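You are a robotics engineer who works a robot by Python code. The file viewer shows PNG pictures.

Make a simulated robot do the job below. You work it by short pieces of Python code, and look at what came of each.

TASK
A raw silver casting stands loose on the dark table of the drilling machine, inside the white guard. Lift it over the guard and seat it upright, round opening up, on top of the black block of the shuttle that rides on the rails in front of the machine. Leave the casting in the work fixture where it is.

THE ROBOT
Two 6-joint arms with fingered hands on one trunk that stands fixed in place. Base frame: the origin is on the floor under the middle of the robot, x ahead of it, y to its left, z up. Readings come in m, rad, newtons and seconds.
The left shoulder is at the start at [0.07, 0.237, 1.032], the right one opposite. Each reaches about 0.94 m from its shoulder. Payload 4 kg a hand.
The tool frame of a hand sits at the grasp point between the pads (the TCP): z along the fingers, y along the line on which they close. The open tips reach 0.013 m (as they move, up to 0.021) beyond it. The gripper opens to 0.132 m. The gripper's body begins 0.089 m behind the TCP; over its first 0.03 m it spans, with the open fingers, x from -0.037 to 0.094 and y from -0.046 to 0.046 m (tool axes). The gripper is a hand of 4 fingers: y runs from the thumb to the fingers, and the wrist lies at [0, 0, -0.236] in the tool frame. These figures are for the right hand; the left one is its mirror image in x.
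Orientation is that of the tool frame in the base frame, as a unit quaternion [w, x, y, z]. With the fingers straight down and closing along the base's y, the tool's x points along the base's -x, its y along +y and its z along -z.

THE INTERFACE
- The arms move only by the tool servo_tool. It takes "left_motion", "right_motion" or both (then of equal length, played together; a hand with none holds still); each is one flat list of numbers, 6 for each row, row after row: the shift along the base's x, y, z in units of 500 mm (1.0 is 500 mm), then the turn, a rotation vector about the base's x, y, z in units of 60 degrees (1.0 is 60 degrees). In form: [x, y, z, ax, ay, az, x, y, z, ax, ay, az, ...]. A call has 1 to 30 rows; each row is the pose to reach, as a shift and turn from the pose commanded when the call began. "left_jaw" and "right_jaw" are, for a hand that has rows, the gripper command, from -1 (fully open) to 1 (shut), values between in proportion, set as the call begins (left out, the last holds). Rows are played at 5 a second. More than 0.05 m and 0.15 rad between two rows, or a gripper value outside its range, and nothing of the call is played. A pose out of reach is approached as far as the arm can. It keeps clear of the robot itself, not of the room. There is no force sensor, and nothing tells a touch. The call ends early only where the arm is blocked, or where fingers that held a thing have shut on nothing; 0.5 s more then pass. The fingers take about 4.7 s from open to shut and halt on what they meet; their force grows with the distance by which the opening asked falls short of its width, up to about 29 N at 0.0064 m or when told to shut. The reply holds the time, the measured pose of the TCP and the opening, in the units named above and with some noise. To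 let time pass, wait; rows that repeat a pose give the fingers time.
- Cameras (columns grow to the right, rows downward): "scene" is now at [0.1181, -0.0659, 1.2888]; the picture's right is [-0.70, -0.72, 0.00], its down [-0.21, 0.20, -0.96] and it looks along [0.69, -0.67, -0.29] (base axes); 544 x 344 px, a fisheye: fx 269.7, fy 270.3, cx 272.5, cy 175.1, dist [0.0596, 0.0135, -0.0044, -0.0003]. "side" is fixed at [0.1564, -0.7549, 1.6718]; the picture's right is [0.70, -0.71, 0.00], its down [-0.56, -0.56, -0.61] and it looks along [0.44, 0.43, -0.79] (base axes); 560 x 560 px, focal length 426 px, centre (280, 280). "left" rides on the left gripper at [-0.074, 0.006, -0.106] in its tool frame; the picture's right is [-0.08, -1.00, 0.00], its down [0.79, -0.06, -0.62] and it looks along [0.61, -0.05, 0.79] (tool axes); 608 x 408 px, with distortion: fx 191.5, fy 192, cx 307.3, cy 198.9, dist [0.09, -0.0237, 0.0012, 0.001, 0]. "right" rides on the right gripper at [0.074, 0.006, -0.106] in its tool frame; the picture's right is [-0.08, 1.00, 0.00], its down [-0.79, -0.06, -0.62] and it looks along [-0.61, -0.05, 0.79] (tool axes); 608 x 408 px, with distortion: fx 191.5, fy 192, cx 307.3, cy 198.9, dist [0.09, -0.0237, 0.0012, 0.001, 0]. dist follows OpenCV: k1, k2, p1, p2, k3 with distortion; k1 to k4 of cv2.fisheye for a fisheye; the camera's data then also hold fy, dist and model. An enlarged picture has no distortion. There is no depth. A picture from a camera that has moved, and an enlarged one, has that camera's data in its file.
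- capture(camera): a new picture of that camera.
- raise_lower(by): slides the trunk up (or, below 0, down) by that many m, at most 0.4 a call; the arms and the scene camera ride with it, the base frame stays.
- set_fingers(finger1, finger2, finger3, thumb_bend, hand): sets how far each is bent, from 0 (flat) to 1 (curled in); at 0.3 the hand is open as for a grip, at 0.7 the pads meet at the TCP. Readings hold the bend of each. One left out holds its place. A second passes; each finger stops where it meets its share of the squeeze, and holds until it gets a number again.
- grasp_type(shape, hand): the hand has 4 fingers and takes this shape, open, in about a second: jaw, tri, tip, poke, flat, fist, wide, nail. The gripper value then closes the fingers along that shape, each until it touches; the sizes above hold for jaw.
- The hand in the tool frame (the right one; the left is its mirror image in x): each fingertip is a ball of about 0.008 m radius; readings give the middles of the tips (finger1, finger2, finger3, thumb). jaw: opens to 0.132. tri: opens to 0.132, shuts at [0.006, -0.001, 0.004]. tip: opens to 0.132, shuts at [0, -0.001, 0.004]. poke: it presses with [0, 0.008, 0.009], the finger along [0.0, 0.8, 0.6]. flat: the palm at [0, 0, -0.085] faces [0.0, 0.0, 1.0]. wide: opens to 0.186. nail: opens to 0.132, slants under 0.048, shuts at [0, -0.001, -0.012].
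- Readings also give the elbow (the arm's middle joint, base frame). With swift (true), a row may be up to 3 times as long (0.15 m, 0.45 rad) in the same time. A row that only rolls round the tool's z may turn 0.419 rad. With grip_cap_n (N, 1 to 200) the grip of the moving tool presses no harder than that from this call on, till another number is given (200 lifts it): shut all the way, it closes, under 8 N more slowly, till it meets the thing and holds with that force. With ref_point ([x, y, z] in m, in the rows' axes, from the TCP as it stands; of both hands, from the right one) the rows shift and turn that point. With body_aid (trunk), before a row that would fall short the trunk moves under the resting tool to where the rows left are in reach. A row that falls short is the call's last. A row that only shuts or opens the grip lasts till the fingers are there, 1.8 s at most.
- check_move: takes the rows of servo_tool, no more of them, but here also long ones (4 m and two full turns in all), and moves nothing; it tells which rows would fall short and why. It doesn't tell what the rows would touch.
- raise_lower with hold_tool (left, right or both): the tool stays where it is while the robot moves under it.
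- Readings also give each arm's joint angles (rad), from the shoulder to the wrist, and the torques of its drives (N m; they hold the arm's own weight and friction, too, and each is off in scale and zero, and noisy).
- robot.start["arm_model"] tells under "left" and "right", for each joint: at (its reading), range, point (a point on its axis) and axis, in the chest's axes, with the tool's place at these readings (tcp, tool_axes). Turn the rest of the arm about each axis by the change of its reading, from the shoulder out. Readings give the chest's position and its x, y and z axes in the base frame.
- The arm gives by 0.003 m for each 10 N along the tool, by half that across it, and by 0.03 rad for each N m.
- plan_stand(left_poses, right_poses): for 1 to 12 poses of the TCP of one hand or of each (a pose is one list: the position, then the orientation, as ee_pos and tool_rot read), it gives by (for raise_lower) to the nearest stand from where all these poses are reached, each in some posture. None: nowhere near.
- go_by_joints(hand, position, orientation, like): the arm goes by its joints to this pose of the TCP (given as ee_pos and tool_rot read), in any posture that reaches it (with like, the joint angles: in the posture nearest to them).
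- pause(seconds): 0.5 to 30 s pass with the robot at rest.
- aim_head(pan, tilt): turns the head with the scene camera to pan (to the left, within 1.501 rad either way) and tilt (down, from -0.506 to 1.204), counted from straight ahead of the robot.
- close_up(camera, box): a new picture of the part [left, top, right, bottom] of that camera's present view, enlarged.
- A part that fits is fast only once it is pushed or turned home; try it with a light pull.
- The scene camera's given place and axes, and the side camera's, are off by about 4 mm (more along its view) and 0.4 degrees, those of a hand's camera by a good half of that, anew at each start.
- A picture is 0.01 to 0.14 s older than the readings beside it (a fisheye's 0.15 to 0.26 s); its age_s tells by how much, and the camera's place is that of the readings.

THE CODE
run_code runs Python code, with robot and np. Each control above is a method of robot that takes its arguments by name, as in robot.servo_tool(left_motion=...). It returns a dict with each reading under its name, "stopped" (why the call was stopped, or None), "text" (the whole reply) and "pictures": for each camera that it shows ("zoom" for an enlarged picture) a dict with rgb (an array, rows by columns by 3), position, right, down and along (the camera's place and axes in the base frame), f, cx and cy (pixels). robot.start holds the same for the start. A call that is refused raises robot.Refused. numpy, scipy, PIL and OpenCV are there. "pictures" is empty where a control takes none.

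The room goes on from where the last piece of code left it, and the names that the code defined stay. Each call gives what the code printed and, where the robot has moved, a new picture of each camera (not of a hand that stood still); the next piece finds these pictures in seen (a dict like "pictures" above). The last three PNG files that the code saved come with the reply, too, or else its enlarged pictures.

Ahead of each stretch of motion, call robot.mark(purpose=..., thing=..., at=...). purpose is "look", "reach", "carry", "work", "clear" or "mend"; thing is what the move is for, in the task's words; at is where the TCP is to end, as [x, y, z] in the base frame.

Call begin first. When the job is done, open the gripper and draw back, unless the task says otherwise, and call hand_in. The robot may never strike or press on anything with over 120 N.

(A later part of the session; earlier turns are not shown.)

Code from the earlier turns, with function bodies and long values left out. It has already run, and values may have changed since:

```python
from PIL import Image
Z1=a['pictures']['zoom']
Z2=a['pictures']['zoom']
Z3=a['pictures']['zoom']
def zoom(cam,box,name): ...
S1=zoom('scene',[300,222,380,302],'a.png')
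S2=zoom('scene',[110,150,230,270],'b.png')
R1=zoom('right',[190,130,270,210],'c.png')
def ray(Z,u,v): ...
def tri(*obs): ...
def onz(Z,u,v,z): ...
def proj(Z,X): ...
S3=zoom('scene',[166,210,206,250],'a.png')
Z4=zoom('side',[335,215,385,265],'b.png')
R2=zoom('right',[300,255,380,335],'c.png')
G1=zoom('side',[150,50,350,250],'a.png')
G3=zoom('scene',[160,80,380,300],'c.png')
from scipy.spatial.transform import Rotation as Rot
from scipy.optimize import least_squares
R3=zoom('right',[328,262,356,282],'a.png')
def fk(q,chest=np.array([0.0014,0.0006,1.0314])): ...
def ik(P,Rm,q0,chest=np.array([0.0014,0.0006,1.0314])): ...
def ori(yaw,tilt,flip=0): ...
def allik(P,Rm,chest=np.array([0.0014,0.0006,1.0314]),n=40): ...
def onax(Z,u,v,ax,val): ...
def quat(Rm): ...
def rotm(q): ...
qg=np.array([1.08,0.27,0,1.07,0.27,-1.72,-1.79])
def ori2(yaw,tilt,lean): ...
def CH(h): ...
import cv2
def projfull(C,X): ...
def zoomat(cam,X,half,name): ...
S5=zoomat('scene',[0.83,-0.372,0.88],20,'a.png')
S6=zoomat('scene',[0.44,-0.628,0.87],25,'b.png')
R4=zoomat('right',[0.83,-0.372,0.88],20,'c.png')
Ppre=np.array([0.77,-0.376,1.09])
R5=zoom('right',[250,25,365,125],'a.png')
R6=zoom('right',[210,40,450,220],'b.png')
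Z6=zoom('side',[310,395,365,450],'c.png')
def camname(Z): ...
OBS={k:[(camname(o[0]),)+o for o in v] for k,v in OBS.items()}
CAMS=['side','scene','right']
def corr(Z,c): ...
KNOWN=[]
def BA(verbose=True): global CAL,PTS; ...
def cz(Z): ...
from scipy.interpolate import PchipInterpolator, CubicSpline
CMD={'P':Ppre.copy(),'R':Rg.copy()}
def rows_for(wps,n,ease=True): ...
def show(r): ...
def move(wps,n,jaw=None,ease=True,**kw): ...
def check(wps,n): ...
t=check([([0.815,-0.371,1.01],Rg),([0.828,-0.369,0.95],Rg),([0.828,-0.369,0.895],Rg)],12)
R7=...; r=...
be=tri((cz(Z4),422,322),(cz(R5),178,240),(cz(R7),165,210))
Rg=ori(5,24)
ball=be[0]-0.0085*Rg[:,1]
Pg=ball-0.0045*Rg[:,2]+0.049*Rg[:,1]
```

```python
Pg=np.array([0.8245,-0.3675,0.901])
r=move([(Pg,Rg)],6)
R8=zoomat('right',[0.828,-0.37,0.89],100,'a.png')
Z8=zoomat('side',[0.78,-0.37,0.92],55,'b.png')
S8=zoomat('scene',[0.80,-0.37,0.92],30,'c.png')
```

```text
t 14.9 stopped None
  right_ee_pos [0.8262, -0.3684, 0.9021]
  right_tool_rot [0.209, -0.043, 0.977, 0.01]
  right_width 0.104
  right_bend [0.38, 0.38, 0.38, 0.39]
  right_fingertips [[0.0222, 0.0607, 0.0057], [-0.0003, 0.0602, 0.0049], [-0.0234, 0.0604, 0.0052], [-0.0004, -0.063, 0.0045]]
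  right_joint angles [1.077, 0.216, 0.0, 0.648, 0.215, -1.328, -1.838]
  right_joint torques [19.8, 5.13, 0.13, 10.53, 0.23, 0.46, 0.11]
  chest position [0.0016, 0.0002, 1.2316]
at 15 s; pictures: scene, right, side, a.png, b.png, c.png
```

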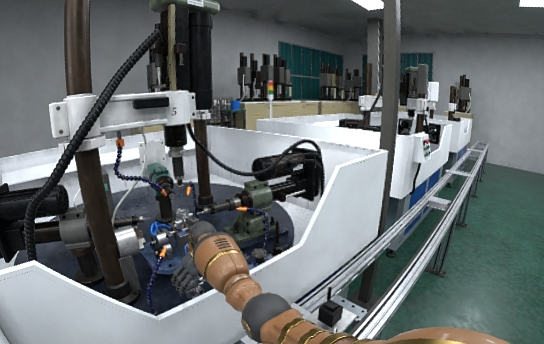

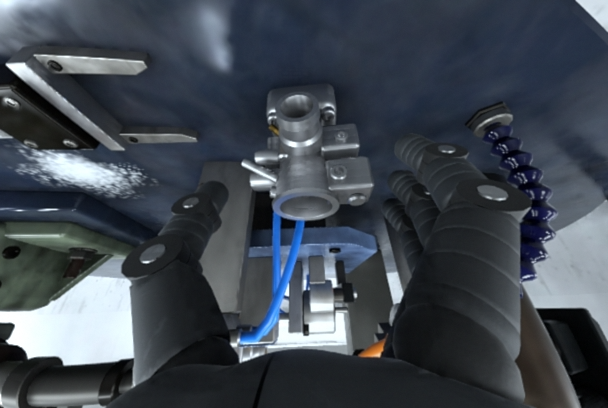

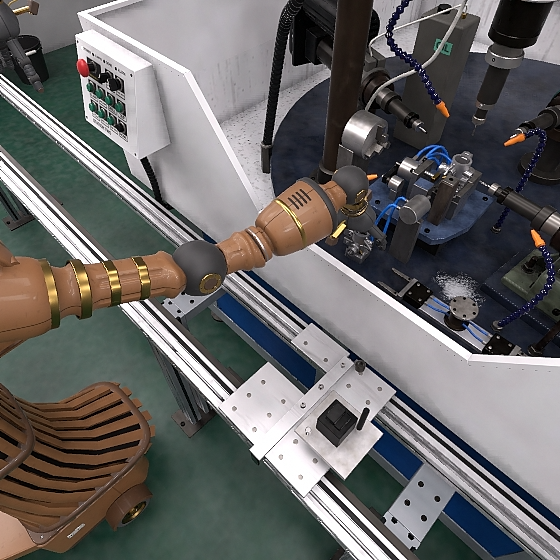

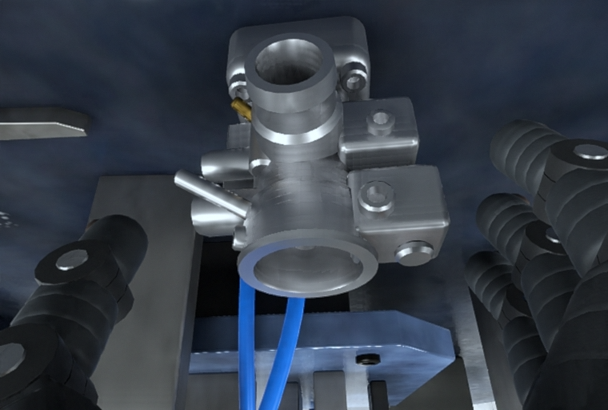

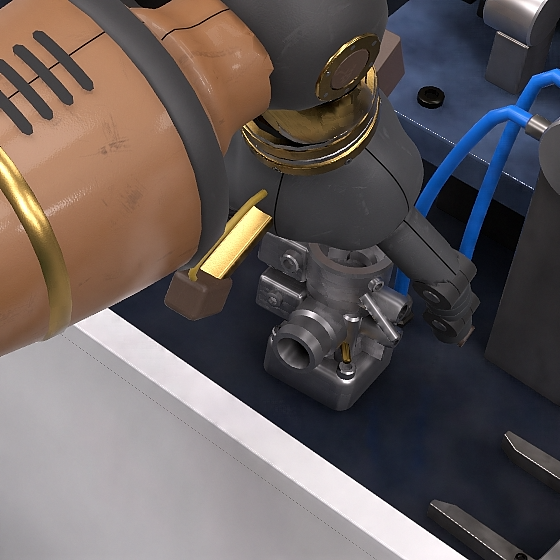

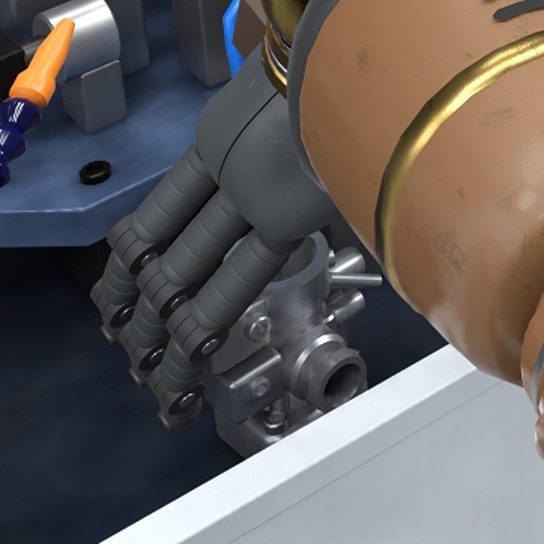

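```python
rOpen=r
r=move([(Pg+np.array([-0.0015,0.0003,-0.002]),Rg)],6,jaw=1,ease=False,grip_cap_n=24)
R9=zoomat('right',[0.828,-0.37,0.89],100,'a.png')
Z9=zoomat('side',[0.82,-0.38,0.89],35,'b.png')
S9=zoomat('scene',[0.82,-0.36,0.89],22,'c.png')
```

```text
t 19.5 stopped None
  right_ee_pos [0.8227, -0.367, 0.9015]
  right_tool_rot [0.21, -0.043, 0.977, 0.006]
  right_width 0.0609
  right_bend [0.51, 0.48, 0.63, 0.49]
  right_fingertips [[0.0228, 0.0392, 0.0047], [0.0, 0.0448, 0.0044], [-0.0226, 0.0186, 0.0057], [0.0002, -0.0457, 0.0028]]
  right_joint angles [1.059, 0.216, 0.0, 0.679, 0.209, -1.335, -1.834]
  right_joint torques [15.93, 3.89, 0.09, 7.21, 0.52, -0.42, 0.29]
  chest position [-0.0009, 0.0008, 1.2311]
at 20 s; pictures: scene, right, side, a.png, b.png, c.png
```

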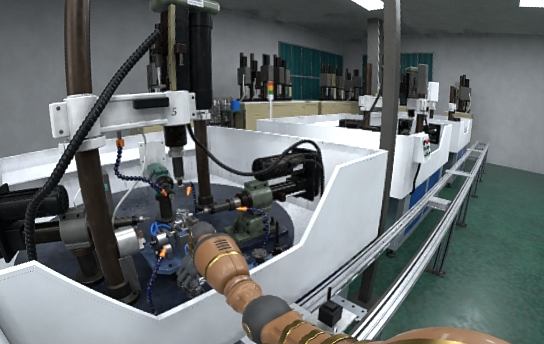

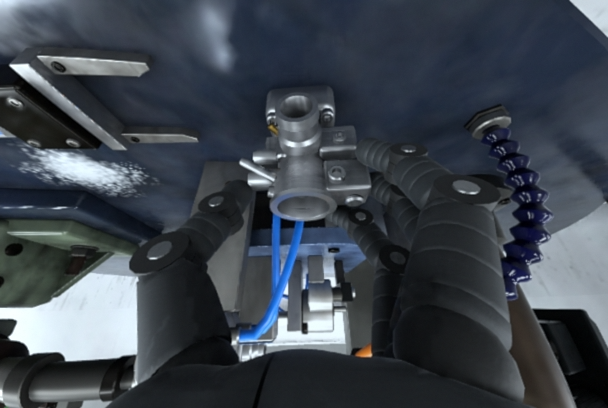

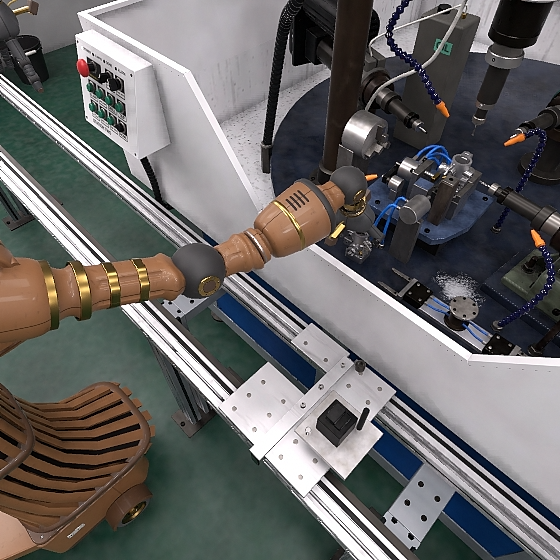

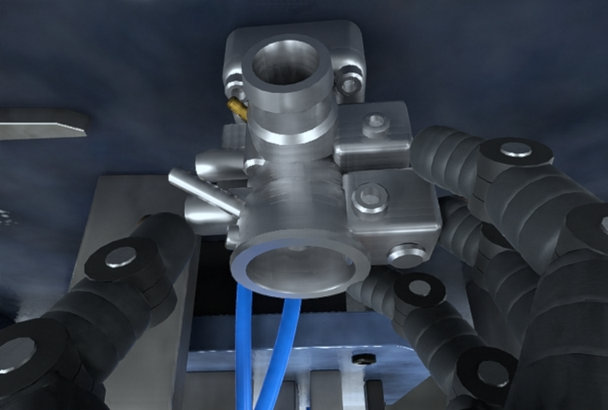

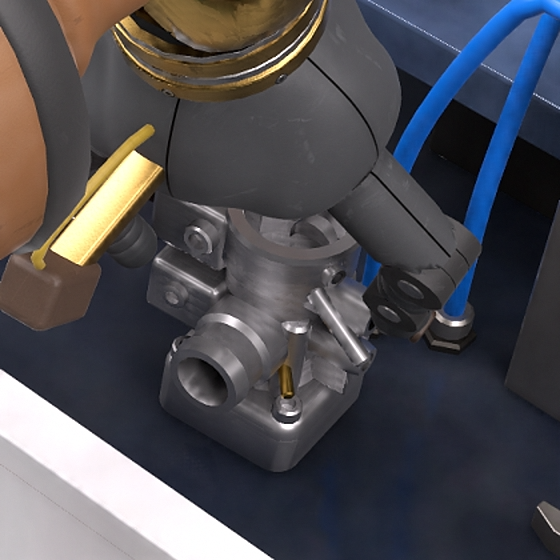

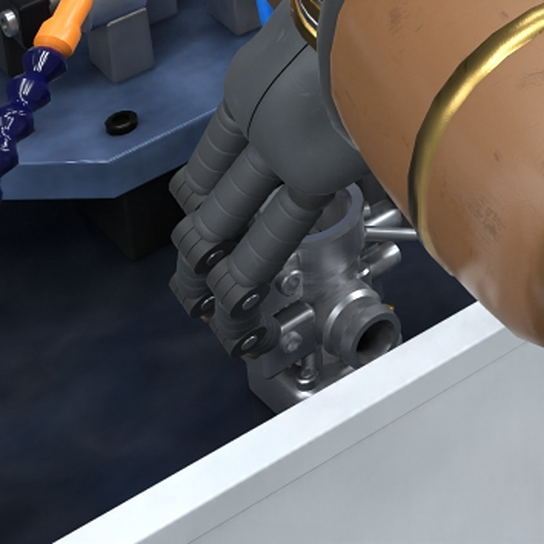

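```python
rGrip=r
robot.mark(purpose='carry',thing='raw silver casting',at=[0.443,-0.617,0.971])
r=move([(CMD['P']+np.array([0.0,0,0.04]),Rg)],5)
R10=zoomat('right',[0.828,-0.37,0.93],100,'a.png')
Z10=zoomat('side',[0.82,-0.38,0.92],35,'b.png')
S10=zoomat('scene',[0.82,-0.36,0.92],22,'c.png')
```

```text
t 21.4 stopped None
  right_ee_pos [0.8246, -0.3682, 0.9398]
  right_tool_rot [0.207, -0.042, 0.977, 0.01]
  right_width 0.052
  right_bend [0.53, 0.51, 0.67, 0.51]
  right_fingertips [[0.0235, 0.036, 0.0044], [-0.0006, 0.0394, 0.0056], [-0.0231, 0.0135, 0.0046], [0.0, -0.0395, 0.0029]]
  right_joint angles [1.091, 0.222, 0.0, 0.731, 0.211, -1.424, -1.822]
  right_joint torques [21.07, 4.07, -0.03, 11.45, 0.19, 0.64, 0.12]
  chest position [0.0, -0.0008, 1.2311]
at 21 s; pictures: scene, right, side, a.png, b.png, c.png
```

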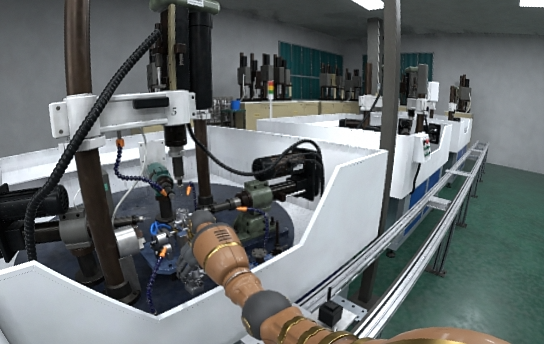

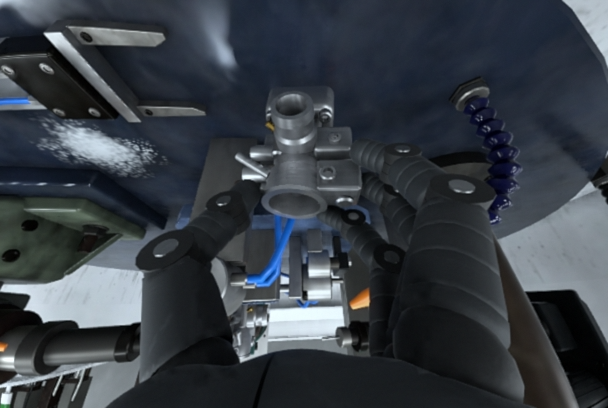

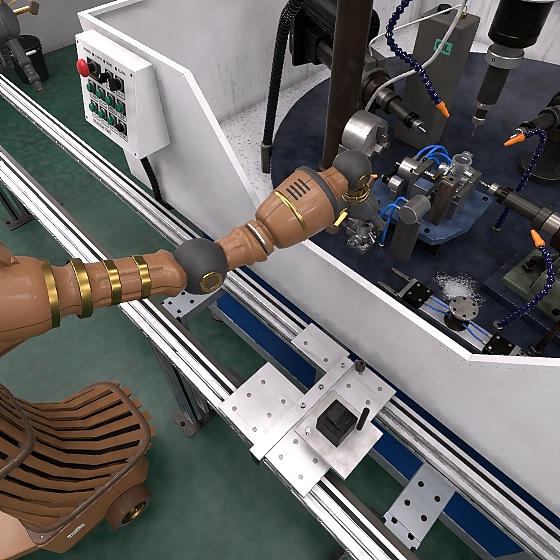

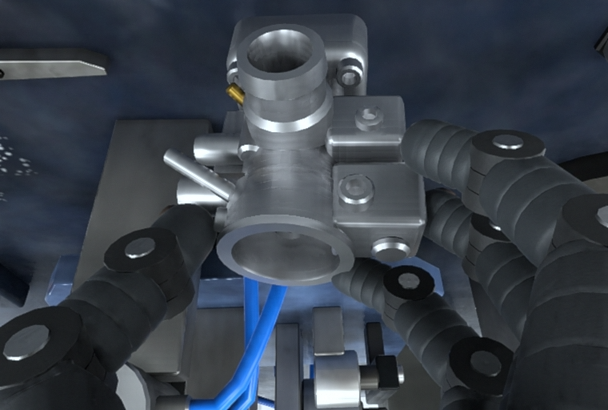

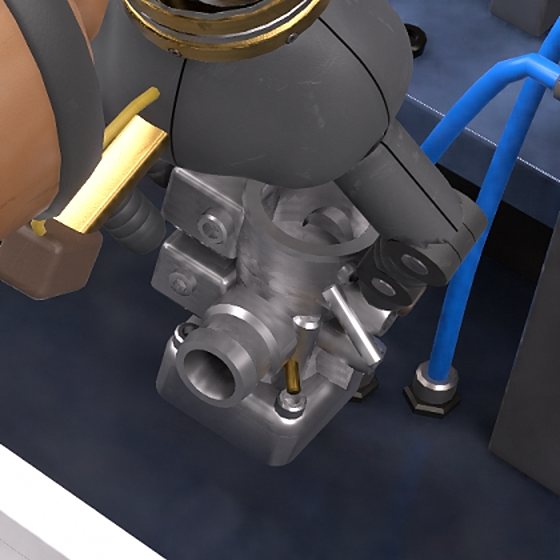

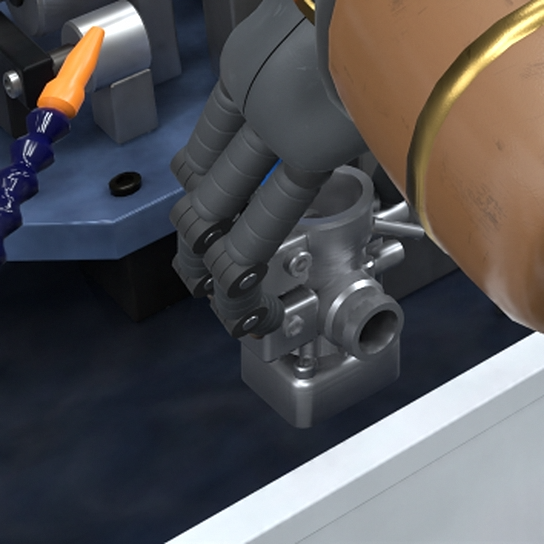

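```python
for k,uv in {'rim':(308,266),'bosstop':(413,255),'bossside':(377,194),'bossside2':(382,119),'tubeend':(178,177),'spigot':(289,62)}.items(): OBS[k].append(('right',R8)+uv)
OBS['screwR']=[('right',R8,357,83),('right',R7,369,50),('right',R5,346,107),('scene',S5,285,387)]
OBS['brass']=[('right',R8,234,103),('right',R7,218,68),('right',R5,222,121),('side',Z4,293,435)]
BA(False)
O0=PTS['rim'].copy();dv=O0-PTS['spigot'];yaw0=np.arctan2(dv[1],dv[0]);print('yaw0',np.degrees(yaw0),O0)
Rc0=Rot.from_euler('z',yaw0).as_matrix()
MOD={k:Rc0.T@(PTS[k]-O0) for k in('rim','bosstop','bossside','bossside2','spigot','tubeend','screwR','brass')}
print(MOD)
def fitpose(obs,O,Rm):
    def f(x):
        Rx=Rot.from_rotvec(x[3:]).as_matrix()@Rm
        return np.concatenate([(proj(W,x[:3]+Rx@MOD[k])-uv)/np.hypot(1.2,W['f']*s/np.linalg.norm(O-W['position'])) for W,d,s in obs for k,uv in d.items()])
    s=least_squares(f,np.r_[O,0,0,0],loss='soft_l1');print('rms',np.sqrt(np.mean(s.fun**2)))
    return s.x[:3],Rot.from_rotvec(s.x[3:]).as_matrix()@Rm
def tips(r): return np.array(r['right_ee_pos'])+np.array(r['right_fingertips'])@rotm(r['right_tool_rot']).T
d10={'rim':(285,252),'bosstop':(391,250),'bossside':(355,187),'bossside2':(370,115),'tubeend':(167,156),'spigot':(281,51),'screwR':(350,76),'brass':(231,90)}
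d9={'rim':(300,267),'bosstop':(407,259),'bossside':(370,197),'bossside2':(377,122),'tubeend':(172,176),'spigot':(285,62),'screwR':(351,84),'brass':(230,103)}
O,Rm=fitpose([(cz(R9),d9,0.0003)],O0,Rc0);print('closed',O,Rot.from_matrix(Rm).as_euler('xyz',degrees=True));print((tips(rGrip)-O)@Rm)
O,Rm=fitpose([(cz(R10),d10,0.0003)],O0+[0,0,.04],Rc0);print('lift',O,Rot.from_matrix(Rm).as_euler('xyz',degrees=True));print((tips(r)-O)@Rm)
O,Rm=fitpose([(cz(R10),d10,0.0003),(cz(Z10),{'bossside':(210,227),'bossside2':(179,285),'spigot':(208,375),'tubeend':(378,361),'brass':(293,391)},0.0007),(cz(S10),{'bossside':(302,265),'bossside2':(297,325),'spigot':(379,331),'tubeend':(422,231)},0.0007)],O0+[0,0,.04],Rc0);print('lift3',O,Rot.from_matrix(Rm).as_euler('xyz',degrees=True));print((tips(r)-O)@Rm)
rLift=r
R11=zoomat('right',[0.828,-0.37,0.93],100,'a.png')
print(np.abs(R11['rgb'].astype(int)-R10['rgb']).mean(),R11['cx'],R10['cx'],R11['cy'],R10['cy'])
```

```text
yaw0 5.886531747861084 [ 0.8323 -0.3708  0.9133]
{'rim': array([0., 0., 0.]), 'bosstop': array([-0.0032,  0.0332, -0.0006]), 'bossside': array([-0.0202,  0.022 , -0.0127]), 'bossside2': array([-0.0232,  0.026 , -0.0381]), 'spigot': array([-0.0424, -0.    , -0.043 ]), 'tubeend': array([-0.0151, -0.0401, -0.0289]), 'screwR': array([-0.0195,  0.0197, -0.06  ]), 'brass': array([-0.0231, -0.0205, -0.0511])}
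rms 0.5552666155347575
closed [ 0.8314 -0.3724  0.9141] [0.1886 0.1961 5.2293]
[[-0.0267  0.0452 -0.0267]
 [-0.0061  0.0508 -0.0171]
 [ 0.0149  0.0246 -0.0086]
 [-0.0073 -0.0396 -0.0148]]
rms 0.765190884010225
lift [ 0.8322 -0.3773  0.9481] [ 4.737  -0.3744  4.7394]
[[-0.0268  0.0437 -0.0253]
 [-0.0042  0.0479 -0.0171]
 [ 0.0161  0.0229 -0.0051]
 [-0.0055 -0.0306 -0.0085]]
rms 0.9163464055226545
lift3 [ 0.8311 -0.3776  0.9489] [ 5.0705 -0.8845  5.3153]
[[-0.0254  0.044  -0.0261]
 [-0.0027  0.048  -0.0181]
 [ 0.0174  0.0229 -0.0062]
 [-0.0048 -0.0304 -0.0091]]
3.586670945656825 312.8 312.8 244.4 244.4
at 21 s; pictures: a.png
```

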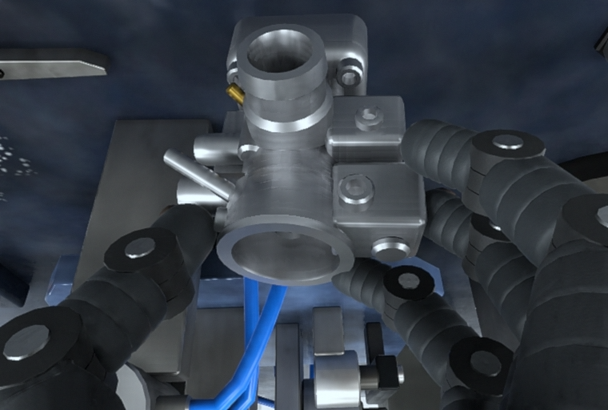

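```python
r=robot.pause(seconds=1.5);show(r)
R11=zoomat('right',[0.828,-0.37,0.93],100,'a.png')
def track(A,B,d):
    a=cv2.cvtColor(A['rgb'],cv2.COLOR_RGB2GRAY).astype(np.float32);b=cv2.cvtColor(B['rgb'],cv2.COLOR_RGB2GRAY).astype(np.float32);out={}
    for k,(u,v) in d.items():
        u0=B['cx']+(u-A['cx'])*B['f']/A['f'];v0=B['cy']+(v-A['cy'])*B['f']/A['f']
        h={'rim':60,'spigot':36,'tubeend':8,'brass':9}.get(k,18)
        T=cv2.getRectSubPix(a,(2*h+1,2*h+1),(float(u),float(v)));I=cv2.getRectSubPix(b,(2*h+31,2*h+31),(float(u0),float(v0)))
        M=cv2.resize(cv2.matchTemplate(I,T,cv2.TM_CCOEFF_NORMED),None,fx=5,fy=5,interpolation=cv2.INTER_CUBIC);_,s,_,(x,y)=cv2.minMaxLoc(M)
        dx,dy=(x-2)/5-15,(y-2)/5-15;print(k,round(dx,1),round(dy,1),round(s,2))
        if s>0.6: out[k]=(u0+dx,v0+dy)
    return out
d11=track(R10,R11,d10)
```

```text
t 22.9 stopped None
  right_ee_pos [0.8246, -0.368, 0.9397]
  right_tool_rot [0.207, -0.042, 0.977, 0.01]
  right_width 0.0524
  right_bend [0.53, 0.51, 0.67, 0.51]
  right_fingertips [[0.0232, 0.036, 0.0048], [-0.0006, 0.0394, 0.0056], [-0.0231, 0.0135, 0.0046], [0.0, -0.0395, 0.0029]]
  right_joint angles [1.091, 0.222, 0.0, 0.731, 0.211, -1.424, -1.822]
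  right_joint torques [21.21, 4.68, 0.01, 11.43, 0.31, 0.68, 0.08]
  chest position [0.0, -0.0007, 1.2311]
rim 0.2 0.0 0.99
bosstop 0.2 0.0 1.0
bossside 0.4 0.0 0.98
bossside2 0.2 -0.2 0.97
tubeend 0.4 0.0 1.0
spigot 0.4 0.0 1.0
screwR 0.2 0.0 0.99
brass 0.4 0.0 0.98
at 23 s; pictures: scene, side, a.png
```

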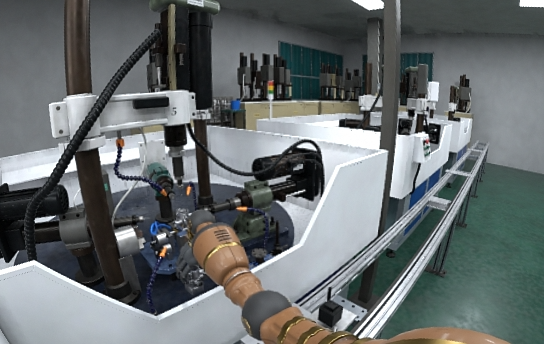

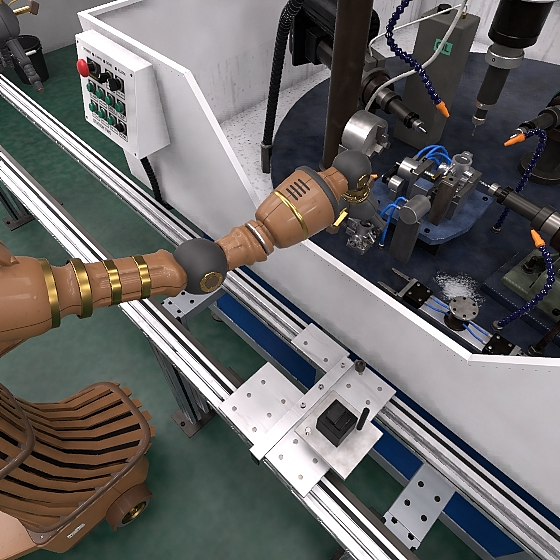

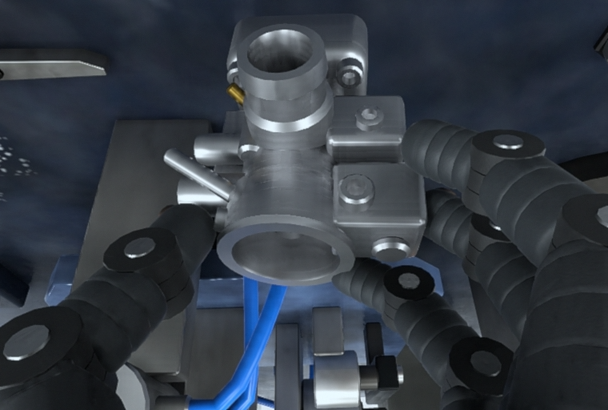

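```python
Rh=rotm(rLift['right_tool_rot']);Ph=np.array(rLift['right_ee_pos'])
R_hc=Rh.T@Rm;p_hc=Rh.T@(O-Ph);print(p_hc)
def hand_for(Orim,yaw):
    Rc=Rot.from_euler('z',yaw,degrees=True).as_matrix();Rh=Rc@R_hc.T;return np.array(Orim)-Rh@p_hc,Rh
for h in (0.35,0.36):
  q=qg
  for P,yw in [([0.74,-0.42,1.11],-10),([0.62,-0.505,1.10],-43),([0.55,-0.555,1.09],-62),([0.48,-0.605,1.06],-82),([0.44,-0.622,1.015],-90),([0.44,-0.622,0.98],-90),([0.44,-0.59,1.07],-90)]:
    q,e=ik(*hand_for(P,yw),q,CH(h));print(h,P,yw,q,round(e,4))
r=robot.raise_lower(by=0.16);show(r)
CMD['P']=CMD['P']+np.array([0,0,0.16])
R12=zoomat('right',[0.828,-0.37,1.09],100,'a.png')
d12=track(R10,R12,d10)
S12=zoomat('scene',[0.83,-0.37,1.07],22,'b.png')
Z12=zoomat('side',[0.83,-0.37,1.07],40,'c.png')
```

```text
[-0.0088 -0.0099 -0.006 ]
0.35 [0.74, -0.42, 1.11] -10 [ 0.8099  0.2915  0.      1.2896  0.1179 -1.712  -1.5397] 0.0
0.35 [0.62, -0.505, 1.1] -43 [ 0.5818  0.4952  0.      1.5951  0.1451 -1.9116 -0.9831] 0.0
0.35 [0.55, -0.555, 1.09] -62 [ 0.4538  0.6686  0.      1.6771  0.264  -1.9803 -0.6273] 0.0
0.35 [0.48, -0.605, 1.06] -82 [ 0.2837  0.8635  0.      1.6796  0.4507 -1.9556 -0.224 ] 0.0
0.35 [0.44, -0.622, 1.015] -90 [ 0.1249  0.9445  0.      1.6711  0.5465 -1.8539 -0.025 ] 0.0
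0.35 [0.44, -0.622, 0.98] -90 [ 0.1078  0.8827  0.      1.6205  0.4781 -1.7964 -0.0479] 0.0
0.35 [0.44, -0.59, 1.07] -90 [ 0.1787  0.9756  0.      1.8043  0.6077 -2.0071  0.0367] 0.0012
0.36 [0.74, -0.42, 1.11] -10 [ 0.7961  0.2903  0.      1.2832  0.118  -1.6921 -1.5378] 0.0
0.36 [0.62, -0.505, 1.1] -43 [ 0.5661  0.492   0.      1.5885  0.1433 -1.8904 -0.9785] 0.0
0.36 [0.55, -0.555, 1.09] -62 [ 0.4382  0.663   0.      1.6698  0.259  -1.9591 -0.6233] 0.0
0.36 [0.48, -0.605, 1.06] -82 [ 0.2717  0.8526  0.      1.6699  0.4387 -1.9363 -0.2244] 0.0
0.36 [0.44, -0.622, 1.015] -90 [ 0.1191  0.927   0.      1.6577  0.5269 -1.8379 -0.0313] 0.0
0.36 [0.44, -0.622, 0.98] -90 [ 0.1046  0.8649  0.      1.6041  0.4587 -1.7792 -0.0548] 0.0
0.36 [0.44, -0.59, 1.07] -90 [ 0.174   0.9523  0.      1.7918  0.5783 -2.0006  0.0254] 0.0
t 25.4 stopped None
  right_ee_pos [0.8236, -0.3682, 1.0996]
  right_tool_rot [0.207, -0.043, 0.977, 0.01]
  right_width 0.0524
  right_bend [0.53, 0.51, 0.67, 0.51]
  right_fingertips [[0.0232, 0.036, 0.0048], [-0.0006, 0.0394, 0.0056], [-0.0231, 0.0135, 0.0046], [0.0, -0.0395, 0.0029]]
  right_joint angles [1.087, 0.222, 0.0, 0.738, 0.213, -1.428, -1.82]
  right_joint torques [21.66, 5.14, -0.07, 11.42, 0.23, 0.6, 0.12]
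  chest position [0.0014, -0.0006, 1.3907]
rim 0.4 -0.2 0.48
bosstop 0.2 -0.2 0.98
bossside 0.2 -0.4 0.68
bossside2 -0.4 -0.2 0.71
tubeend 0.4 0.4 0.95
spigot 0.2 -0.4 0.92
screwR 0.4 0.2 0.93
brass 0.6 0.2 0.9
at 25 s; pictures: scene, right, left, side, a.png, b.png, c.png
```

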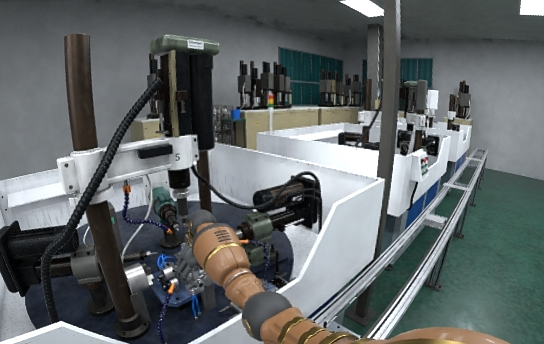

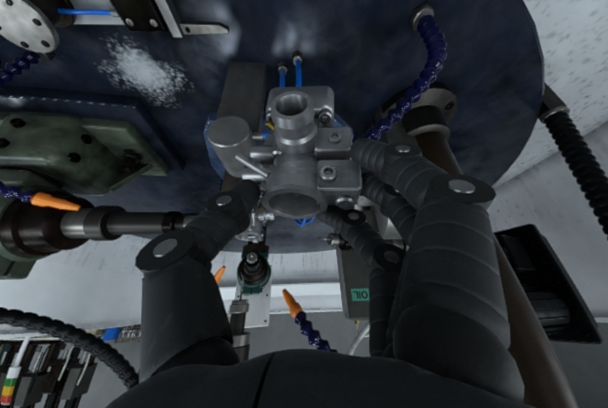

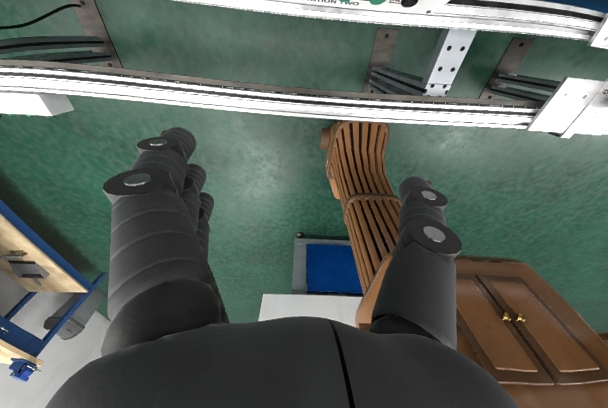

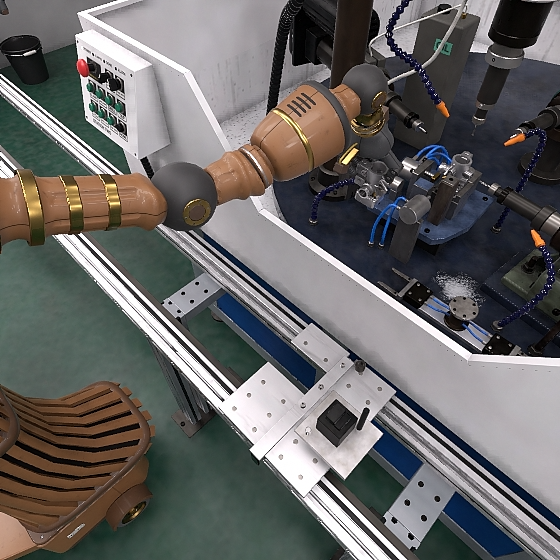

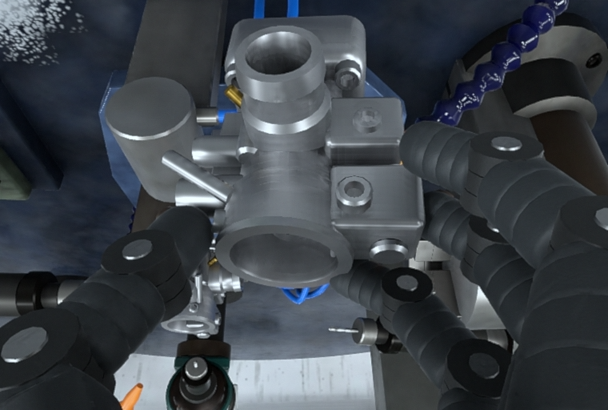

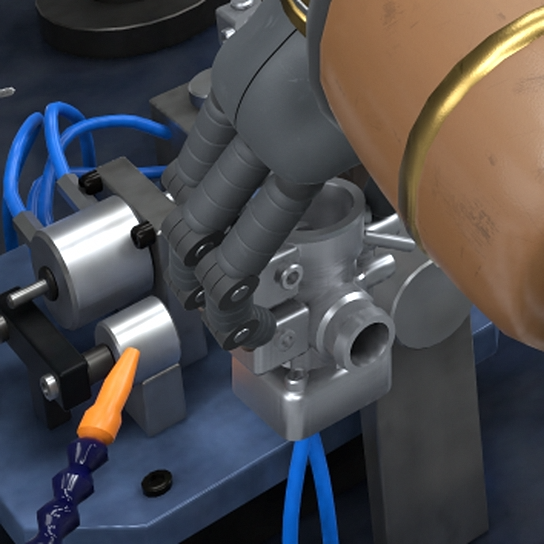

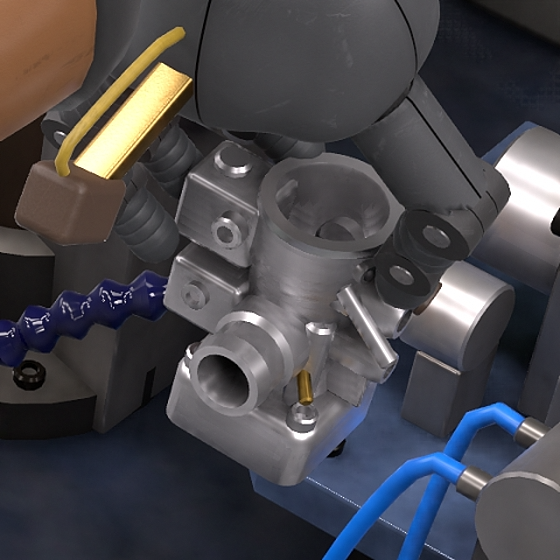

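```python
rUp=r
d12['rim']=(283.5,254)
O,Rm=fitpose([(cz(R12),d12,0.0003),(cz(Z12),{'rim':(328,203),'bosstop':(230,157),'bossside':(227,232),'bossside2':(193,296),'spigot':(222,383),'tubeend':(392,364),'brass':(307,400)},0.0007),(cz(S12),{'bossside':(292,279),'bossside2':(287,341),'spigot':(369,345),'tubeend':(416,241),'screwR':(298,375)},0.0007)],O0+[0,0,.2],Rc0);print(O,Rot.from_matrix(Rm).as_euler('xyz',degrees=True))
Rh=rotm(rUp['right_tool_rot']);Ph=np.array(rUp['right_ee_pos']);print(Rh.T@(O-Ph),p_hc,Rot.from_matrix((Rh.T@Rm)@R_hc.T).as_rotvec(degrees=True))
fc=tri((cz(S12),293,440),(cz(Z12),168,418));print('foot corner',fc,(fc[0]-O)@Rm)
fc=tri((cz(S12),390,392),(cz(Z12),290,486));print('foot corner',fc,(fc[0]-O)@Rm)
R_hc=Rot.from_matrix([R_hc,Rh.T@Rm]).mean().as_matrix();p_hc=(p_hc+Rh.T@(O-Ph))/2
wps=[hand_for(P,yw) for P,yw in [([0.74,-0.42,1.11],-12),([0.625,-0.505,1.10],-43),([0.55,-0.56,1.082],-63),([0.475,-0.608,1.045],-84),([0.4405,-0.622,1.008],-90)]]
W,rows=rows_for(wps,26);D=np.diff(np.vstack([np.zeros(6),W]),axis=0);print(np.linalg.norm(D[:,:3],axis=1).max(),np.linalg.norm(D[:,3:],axis=1).max())
t=check(wps,26)
if t.startswith('every row'):
    r=move(wps,26)
    R13=zoomat('right',[0.44,-0.622,0.94],100,'a.png')
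    Z13=zoomat('side',[0.44,-0.622,0.94],45,'b.png')
```

```text
rms 1.6215250999079243
[ 0.8294 -0.3778  1.109 ] [ 4.9325 -3.1724  4.6072]
[-0.0083 -0.01   -0.0066] [-0.0088 -0.0099 -0.006 ] [ 0.4387 -2.2904  0.703 ]
foot corner (array([ 0.8071, -0.3491,  1.02  ]), [0.0005, 0.0005]) [-0.0248  0.0227 -0.09  ]
foot corner (array([ 0.8116, -0.3952,  1.0153]), [0.0012, 0.0012]) [-0.0243 -0.0238 -0.0907]
0.024713285664740268 0.09732727301242837
every row is in reach
right fingertips at the last pose, as now bent (base frame): [[0.485, -0.597, 0.982], [0.489, -0.619, 0.991], [0.463, -0.64, 1.001], [0.41, -0.618, 0.999]]
t 31.1 stopped None
  right_ee_pos [0.4497, -0.6169, 0.9963]
  right_tool_rot [0.103, 0.686, 0.701, -0.163]
  right_width 0.0524
  right_bend [0.53, 0.51, 0.67, 0.51]
  right_fingertips [[0.0232, 0.036, 0.0048], [-0.0006, 0.0394, 0.0056], [-0.0231, 0.0135, 0.0046], [0.0, -0.0395, 0.0029]]
  right_joint angles [0.124, 0.92, 0.0, 1.637, 0.543, -1.82, -0.049]
  right_joint torques [8.48, 22.84, -0.25, 6.15, -0.53, -0.06, 0.03]
  chest position [0.0017, -0.0003, 1.3919]
at 31 s; pictures: scene, right, side, a.png, b.png
```

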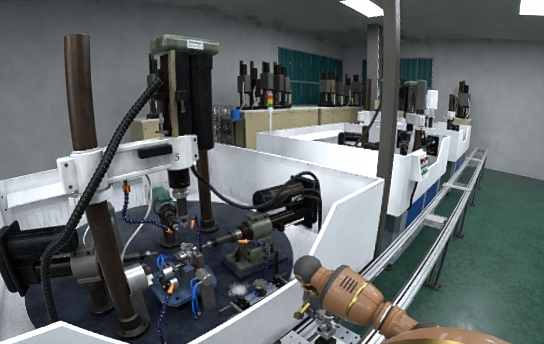

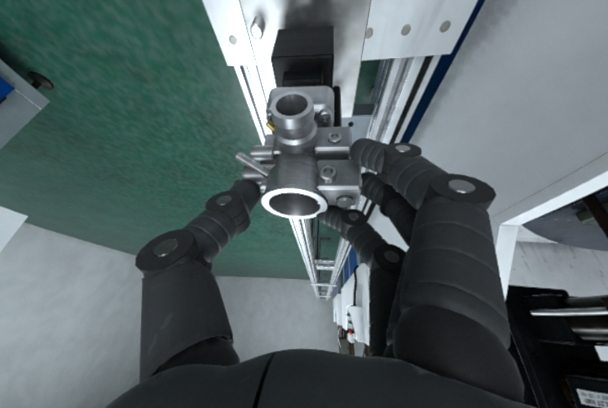

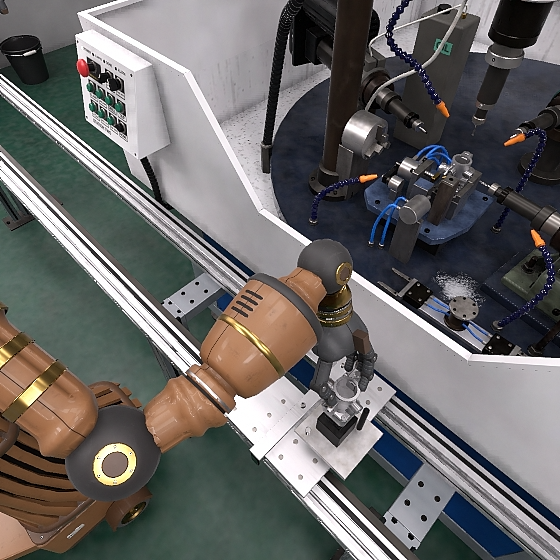

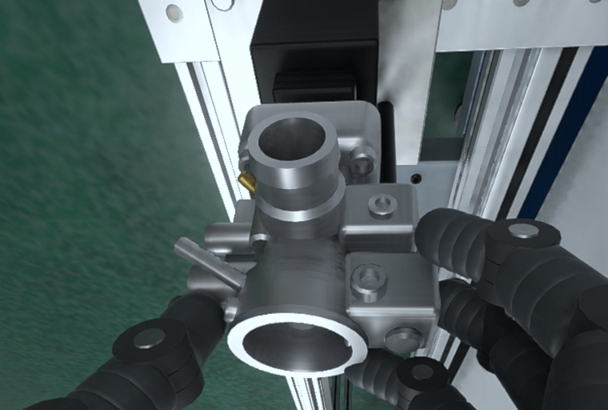

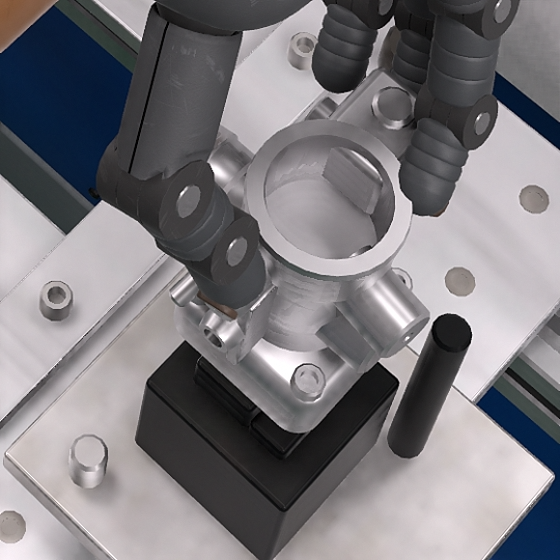

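```python
rHov=r
R14=zoom('right',[255,15,355,125],'a.png')
S14=zoomat('scene',[0.44,-0.622,0.945],22,'b.png')
R15=zoom('right',[225,80,375,225],'c.png')
print(CMD['P'],Rot.from_matrix(rotm(r['right_tool_rot'])@CMD['R'].T).as_rotvec(degrees=True))
d13=track(R10,R13,d10)
```

```text
[ 0.4497 -0.6164  0.9981] [0.1965 0.1234 0.221 ]
rim 0.8 3.4 0.48
bosstop -12.4 0.6 0.56
bossside 2.4 1.2 0.55
bossside2 -6.2 -15.4 0.45
tubeend 0.6 -1.2 0.78
spigot 3.6 -9.2 0.54
screwR 0.8 0.2 0.43
brass 15.4 -5.4 0.48
at 31 s; pictures: a.png, b.png, c.png
```

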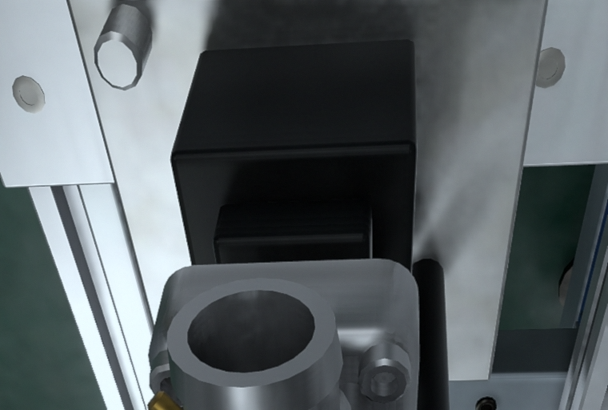

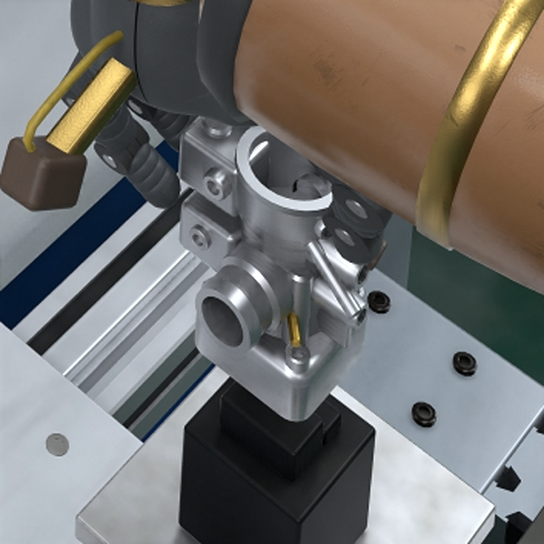

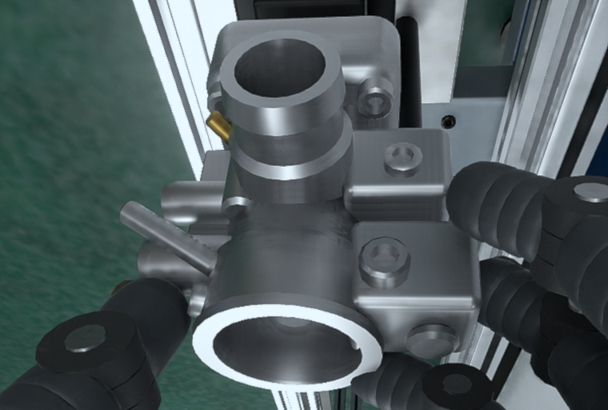

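```python
OBS['b1']+=[('right',R14,173,155),('scene',S14,302,521),('side',Z13,147,383)]
OBS['b2']+=[('right',R14,415,146),('scene',S14,184,429)]
OBS['b3']+=[('scene',S14,374,430),('side',Z13,285,510)]
OBS['b4']+=[('right',R14,202,52)]
OBS['p1']+=[('right',R14,216,241),('scene',S14,294,451)]
OBS['p2']+=[('right',R14,370,237),('scene',S14,222,394)]
OBS['spin']+=[('right',R14,116,64),('side',Z13,88,451)]
BA(False);print(CAL)
for k in('b1','b2','b3','p1','p2','p3','pin'): print(k,PTS[k])
O0=PTS['rim'].copy();dv=O0-PTS['spigot'];yaw0=np.arctan2(dv[1],dv[0]);Rc0=Rot.from_euler('z',yaw0).as_matrix()
MOD={k:Rc0.T@(PTS[k]-O0) for k in MOD};print(O0,MOD)
dR={'rim':(287,346),'bosstop':(432,343),'bossside':(384,256),'bossside2':(403,155),'tubeend':(126,211),'spigot':(281,69),'screwR':(373,103),'brass':(212,118)}
dS={'rim':(288,169),'bossside':(214,184),'bossside2':(198,237),'tubeend':(359,317),'spigot':(223,320),'brass':(295,343)}
dZ={'rim':(328,198),'bosstop':(393,104)}
Rt=Rot.from_euler('z',-90,degrees=True).as_matrix()
for obs in ([(cz(R15),dR,0.0003)],[(cz(R15),dR,0.0003),(cz(S14),dS,0.0007),(cz(Z13),dZ,0.0007)]):
    O,Rm=fitpose(obs,np.array([0.44,-0.622,1.008]),Rt);print(O,Rot.from_matrix(Rm@Rt.T).as_rotvec(degrees=True),'foot',O+Rm@[0,0,-0.09])
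def overlay(Z,O,Rm,name,H=0.09):
    W=cz(Z);im=cv2.resize(Z['rgb'],None,fx=1.6,fy=1.6,interpolation=cv2.INTER_CUBIC);a=np.linspace(0,2*np.pi,49)
    sq=np.array([[np.sign(np.cos(t))*0.018+0.007*np.cos(t),np.sign(np.sin(t))*0.018+0.007*np.sin(t),-H] for t in a+0.01])
    cs=[np.c_[0.022*np.cos(a),0.022*np.sin(a),0*a],MOD['spigot']+np.c_[0*a,0.0128*np.cos(a),0.0128*np.sin(a)],sq]
    for c in cs:
        p=np.array([proj(W,O+Rm@x) for x in c])*1.6;cv2.polylines(im,[(p*16).astype(np.int32)],False,(255,0,0),1,cv2.LINE_AA,4)
    for q in(['p1','p2','p3'],['b1','b2','b3']):
        A,B,C=[PTS[k] for k in q];p=np.array([proj(W,x) for x in(A,B,B+C-A,C)])*1.6;cv2.polylines(im,[(p*16).astype(np.int32)],True,(0,255,0),1,cv2.LINE_AA,4)
    Image.fromarray(im).save(name)
overlay(R13,O,Rm,'a.png');overlay(S14,O,Rm,'b.png');overlay(Z13,O,Rm,'c.png')
```

```text
{'side': array([ 0.0009, -0.0022,  0.0032,  0.0016, -0.0013, -0.0024]), 'scene': array([-0.0023, -0.0013, -0.0046,  0.0082, -0.0054,  0.0034]), 'right': array([ 0.0014,  0.0005,  0.0021, -0.0012, -0.0014, -0.0036])}
b1 [ 0.4152 -0.5983  0.8759]
b2 [ 0.4695 -0.5984  0.8754]
b3 [ 0.4156 -0.6525  0.8751]
p1 [ 0.4255 -0.6082  0.8916]
p2 [ 0.4597 -0.6087  0.8917]
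p3 [ 0.4258 -0.6287  0.8908]
pin [ 0.4763 -0.659   0.9155]
[ 0.8338 -0.369   0.9125] {'rim': array([0., 0., 0.]), 'bosstop': array([-0.0033,  0.0333, -0.0006]), 'bossside': array([-0.0202,  0.022 , -0.0127]), 'bossside2': array([-0.0231,  0.0261, -0.0384]), 'spigot': array([-0.0423, -0.    , -0.0433]), 'tubeend': array([-0.0149, -0.0401, -0.029 ]), 'screwR': array([-0.0193,  0.0197, -0.0604]), 'brass': array([-0.0231, -0.0205, -0.0511])}
rms 0.5300878436369225
[ 0.4442 -0.6267  1.0044] [ 2.7478  0.4967 -0.7672] foot [ 0.4435 -0.6224  0.9145]
rms 1.2589138280178973
[ 0.4444 -0.6249  1.006 ] [ 1.4848 -0.2329  0.1915] foot [ 0.4447 -0.6226  0.9161]
at 31 s; pictures: a.png, b.png, c.png
```

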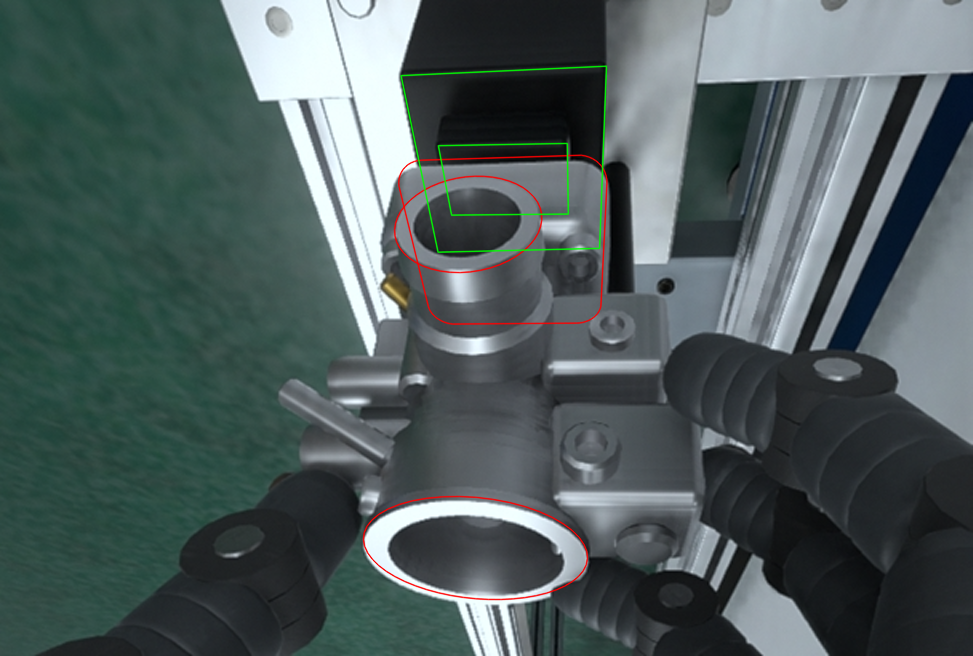

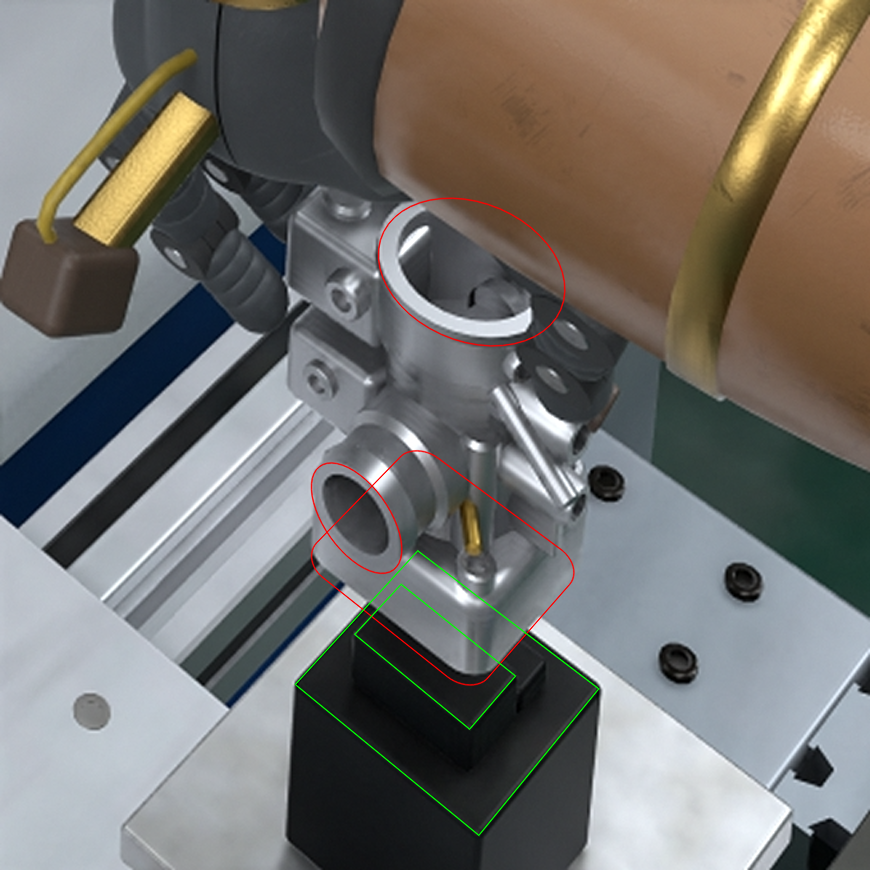

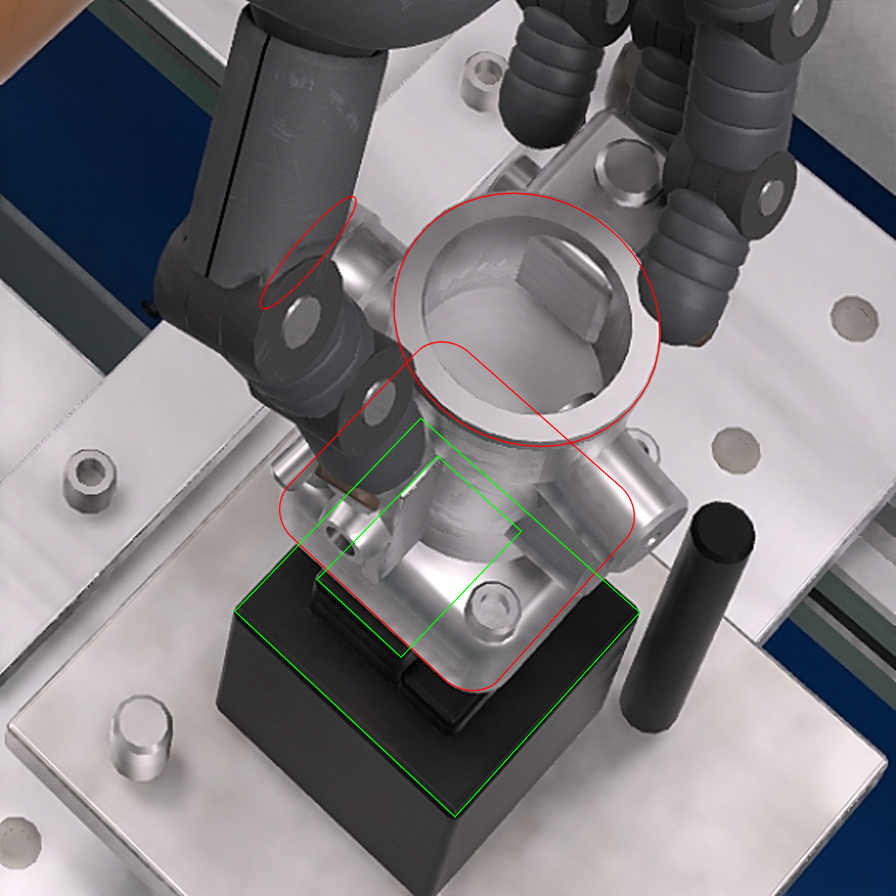

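```python
foot=np.array([0.4442,-0.6225,0.9158]);goal=np.array([0.4425,-0.6205,0.8915])
dRm=Rot.from_rotvec([-1.9,0,0],degrees=True).as_matrix()
Pn=goal+dRm@(CMD['P']-foot);Rn=dRm@CMD['R']
r=move([(Pn+np.array([0,0,0.010]),Rn),(Pn,Rn)],7)
rSet=r
R16=zoom('right',[255,15,355,125],'a.png')
S16=zoomat('scene',[0.44,-0.622,0.93],22,'b.png')
Z16=zoomat('side',[0.44,-0.622,0.925],42,'c.png')
```

```text
t 33.0 stopped None
  right_ee_pos [0.448, -0.6119, 0.9727]
  right_tool_rot [0.113, 0.686, 0.697, -0.174]
  right_width 0.0524
  right_bend [0.53, 0.51, 0.67, 0.51]
  right_fingertips [[0.0232, 0.036, 0.0048], [-0.0006, 0.0394, 0.0056], [-0.0231, 0.0135, 0.0046], [0.0, -0.0395, 0.0029]]
  right_joint angles [0.099, 0.866, 0.0, 1.628, 0.456, -1.794, -0.045]
  right_joint torques [7.87, 22.24, -0.03, 6.71, -0.47, 0.06, 0.14]
  chest position [0.0017, -0.0003, 1.3919]
at 33 s; pictures: scene, right, side, a.png, b.png, c.png
```

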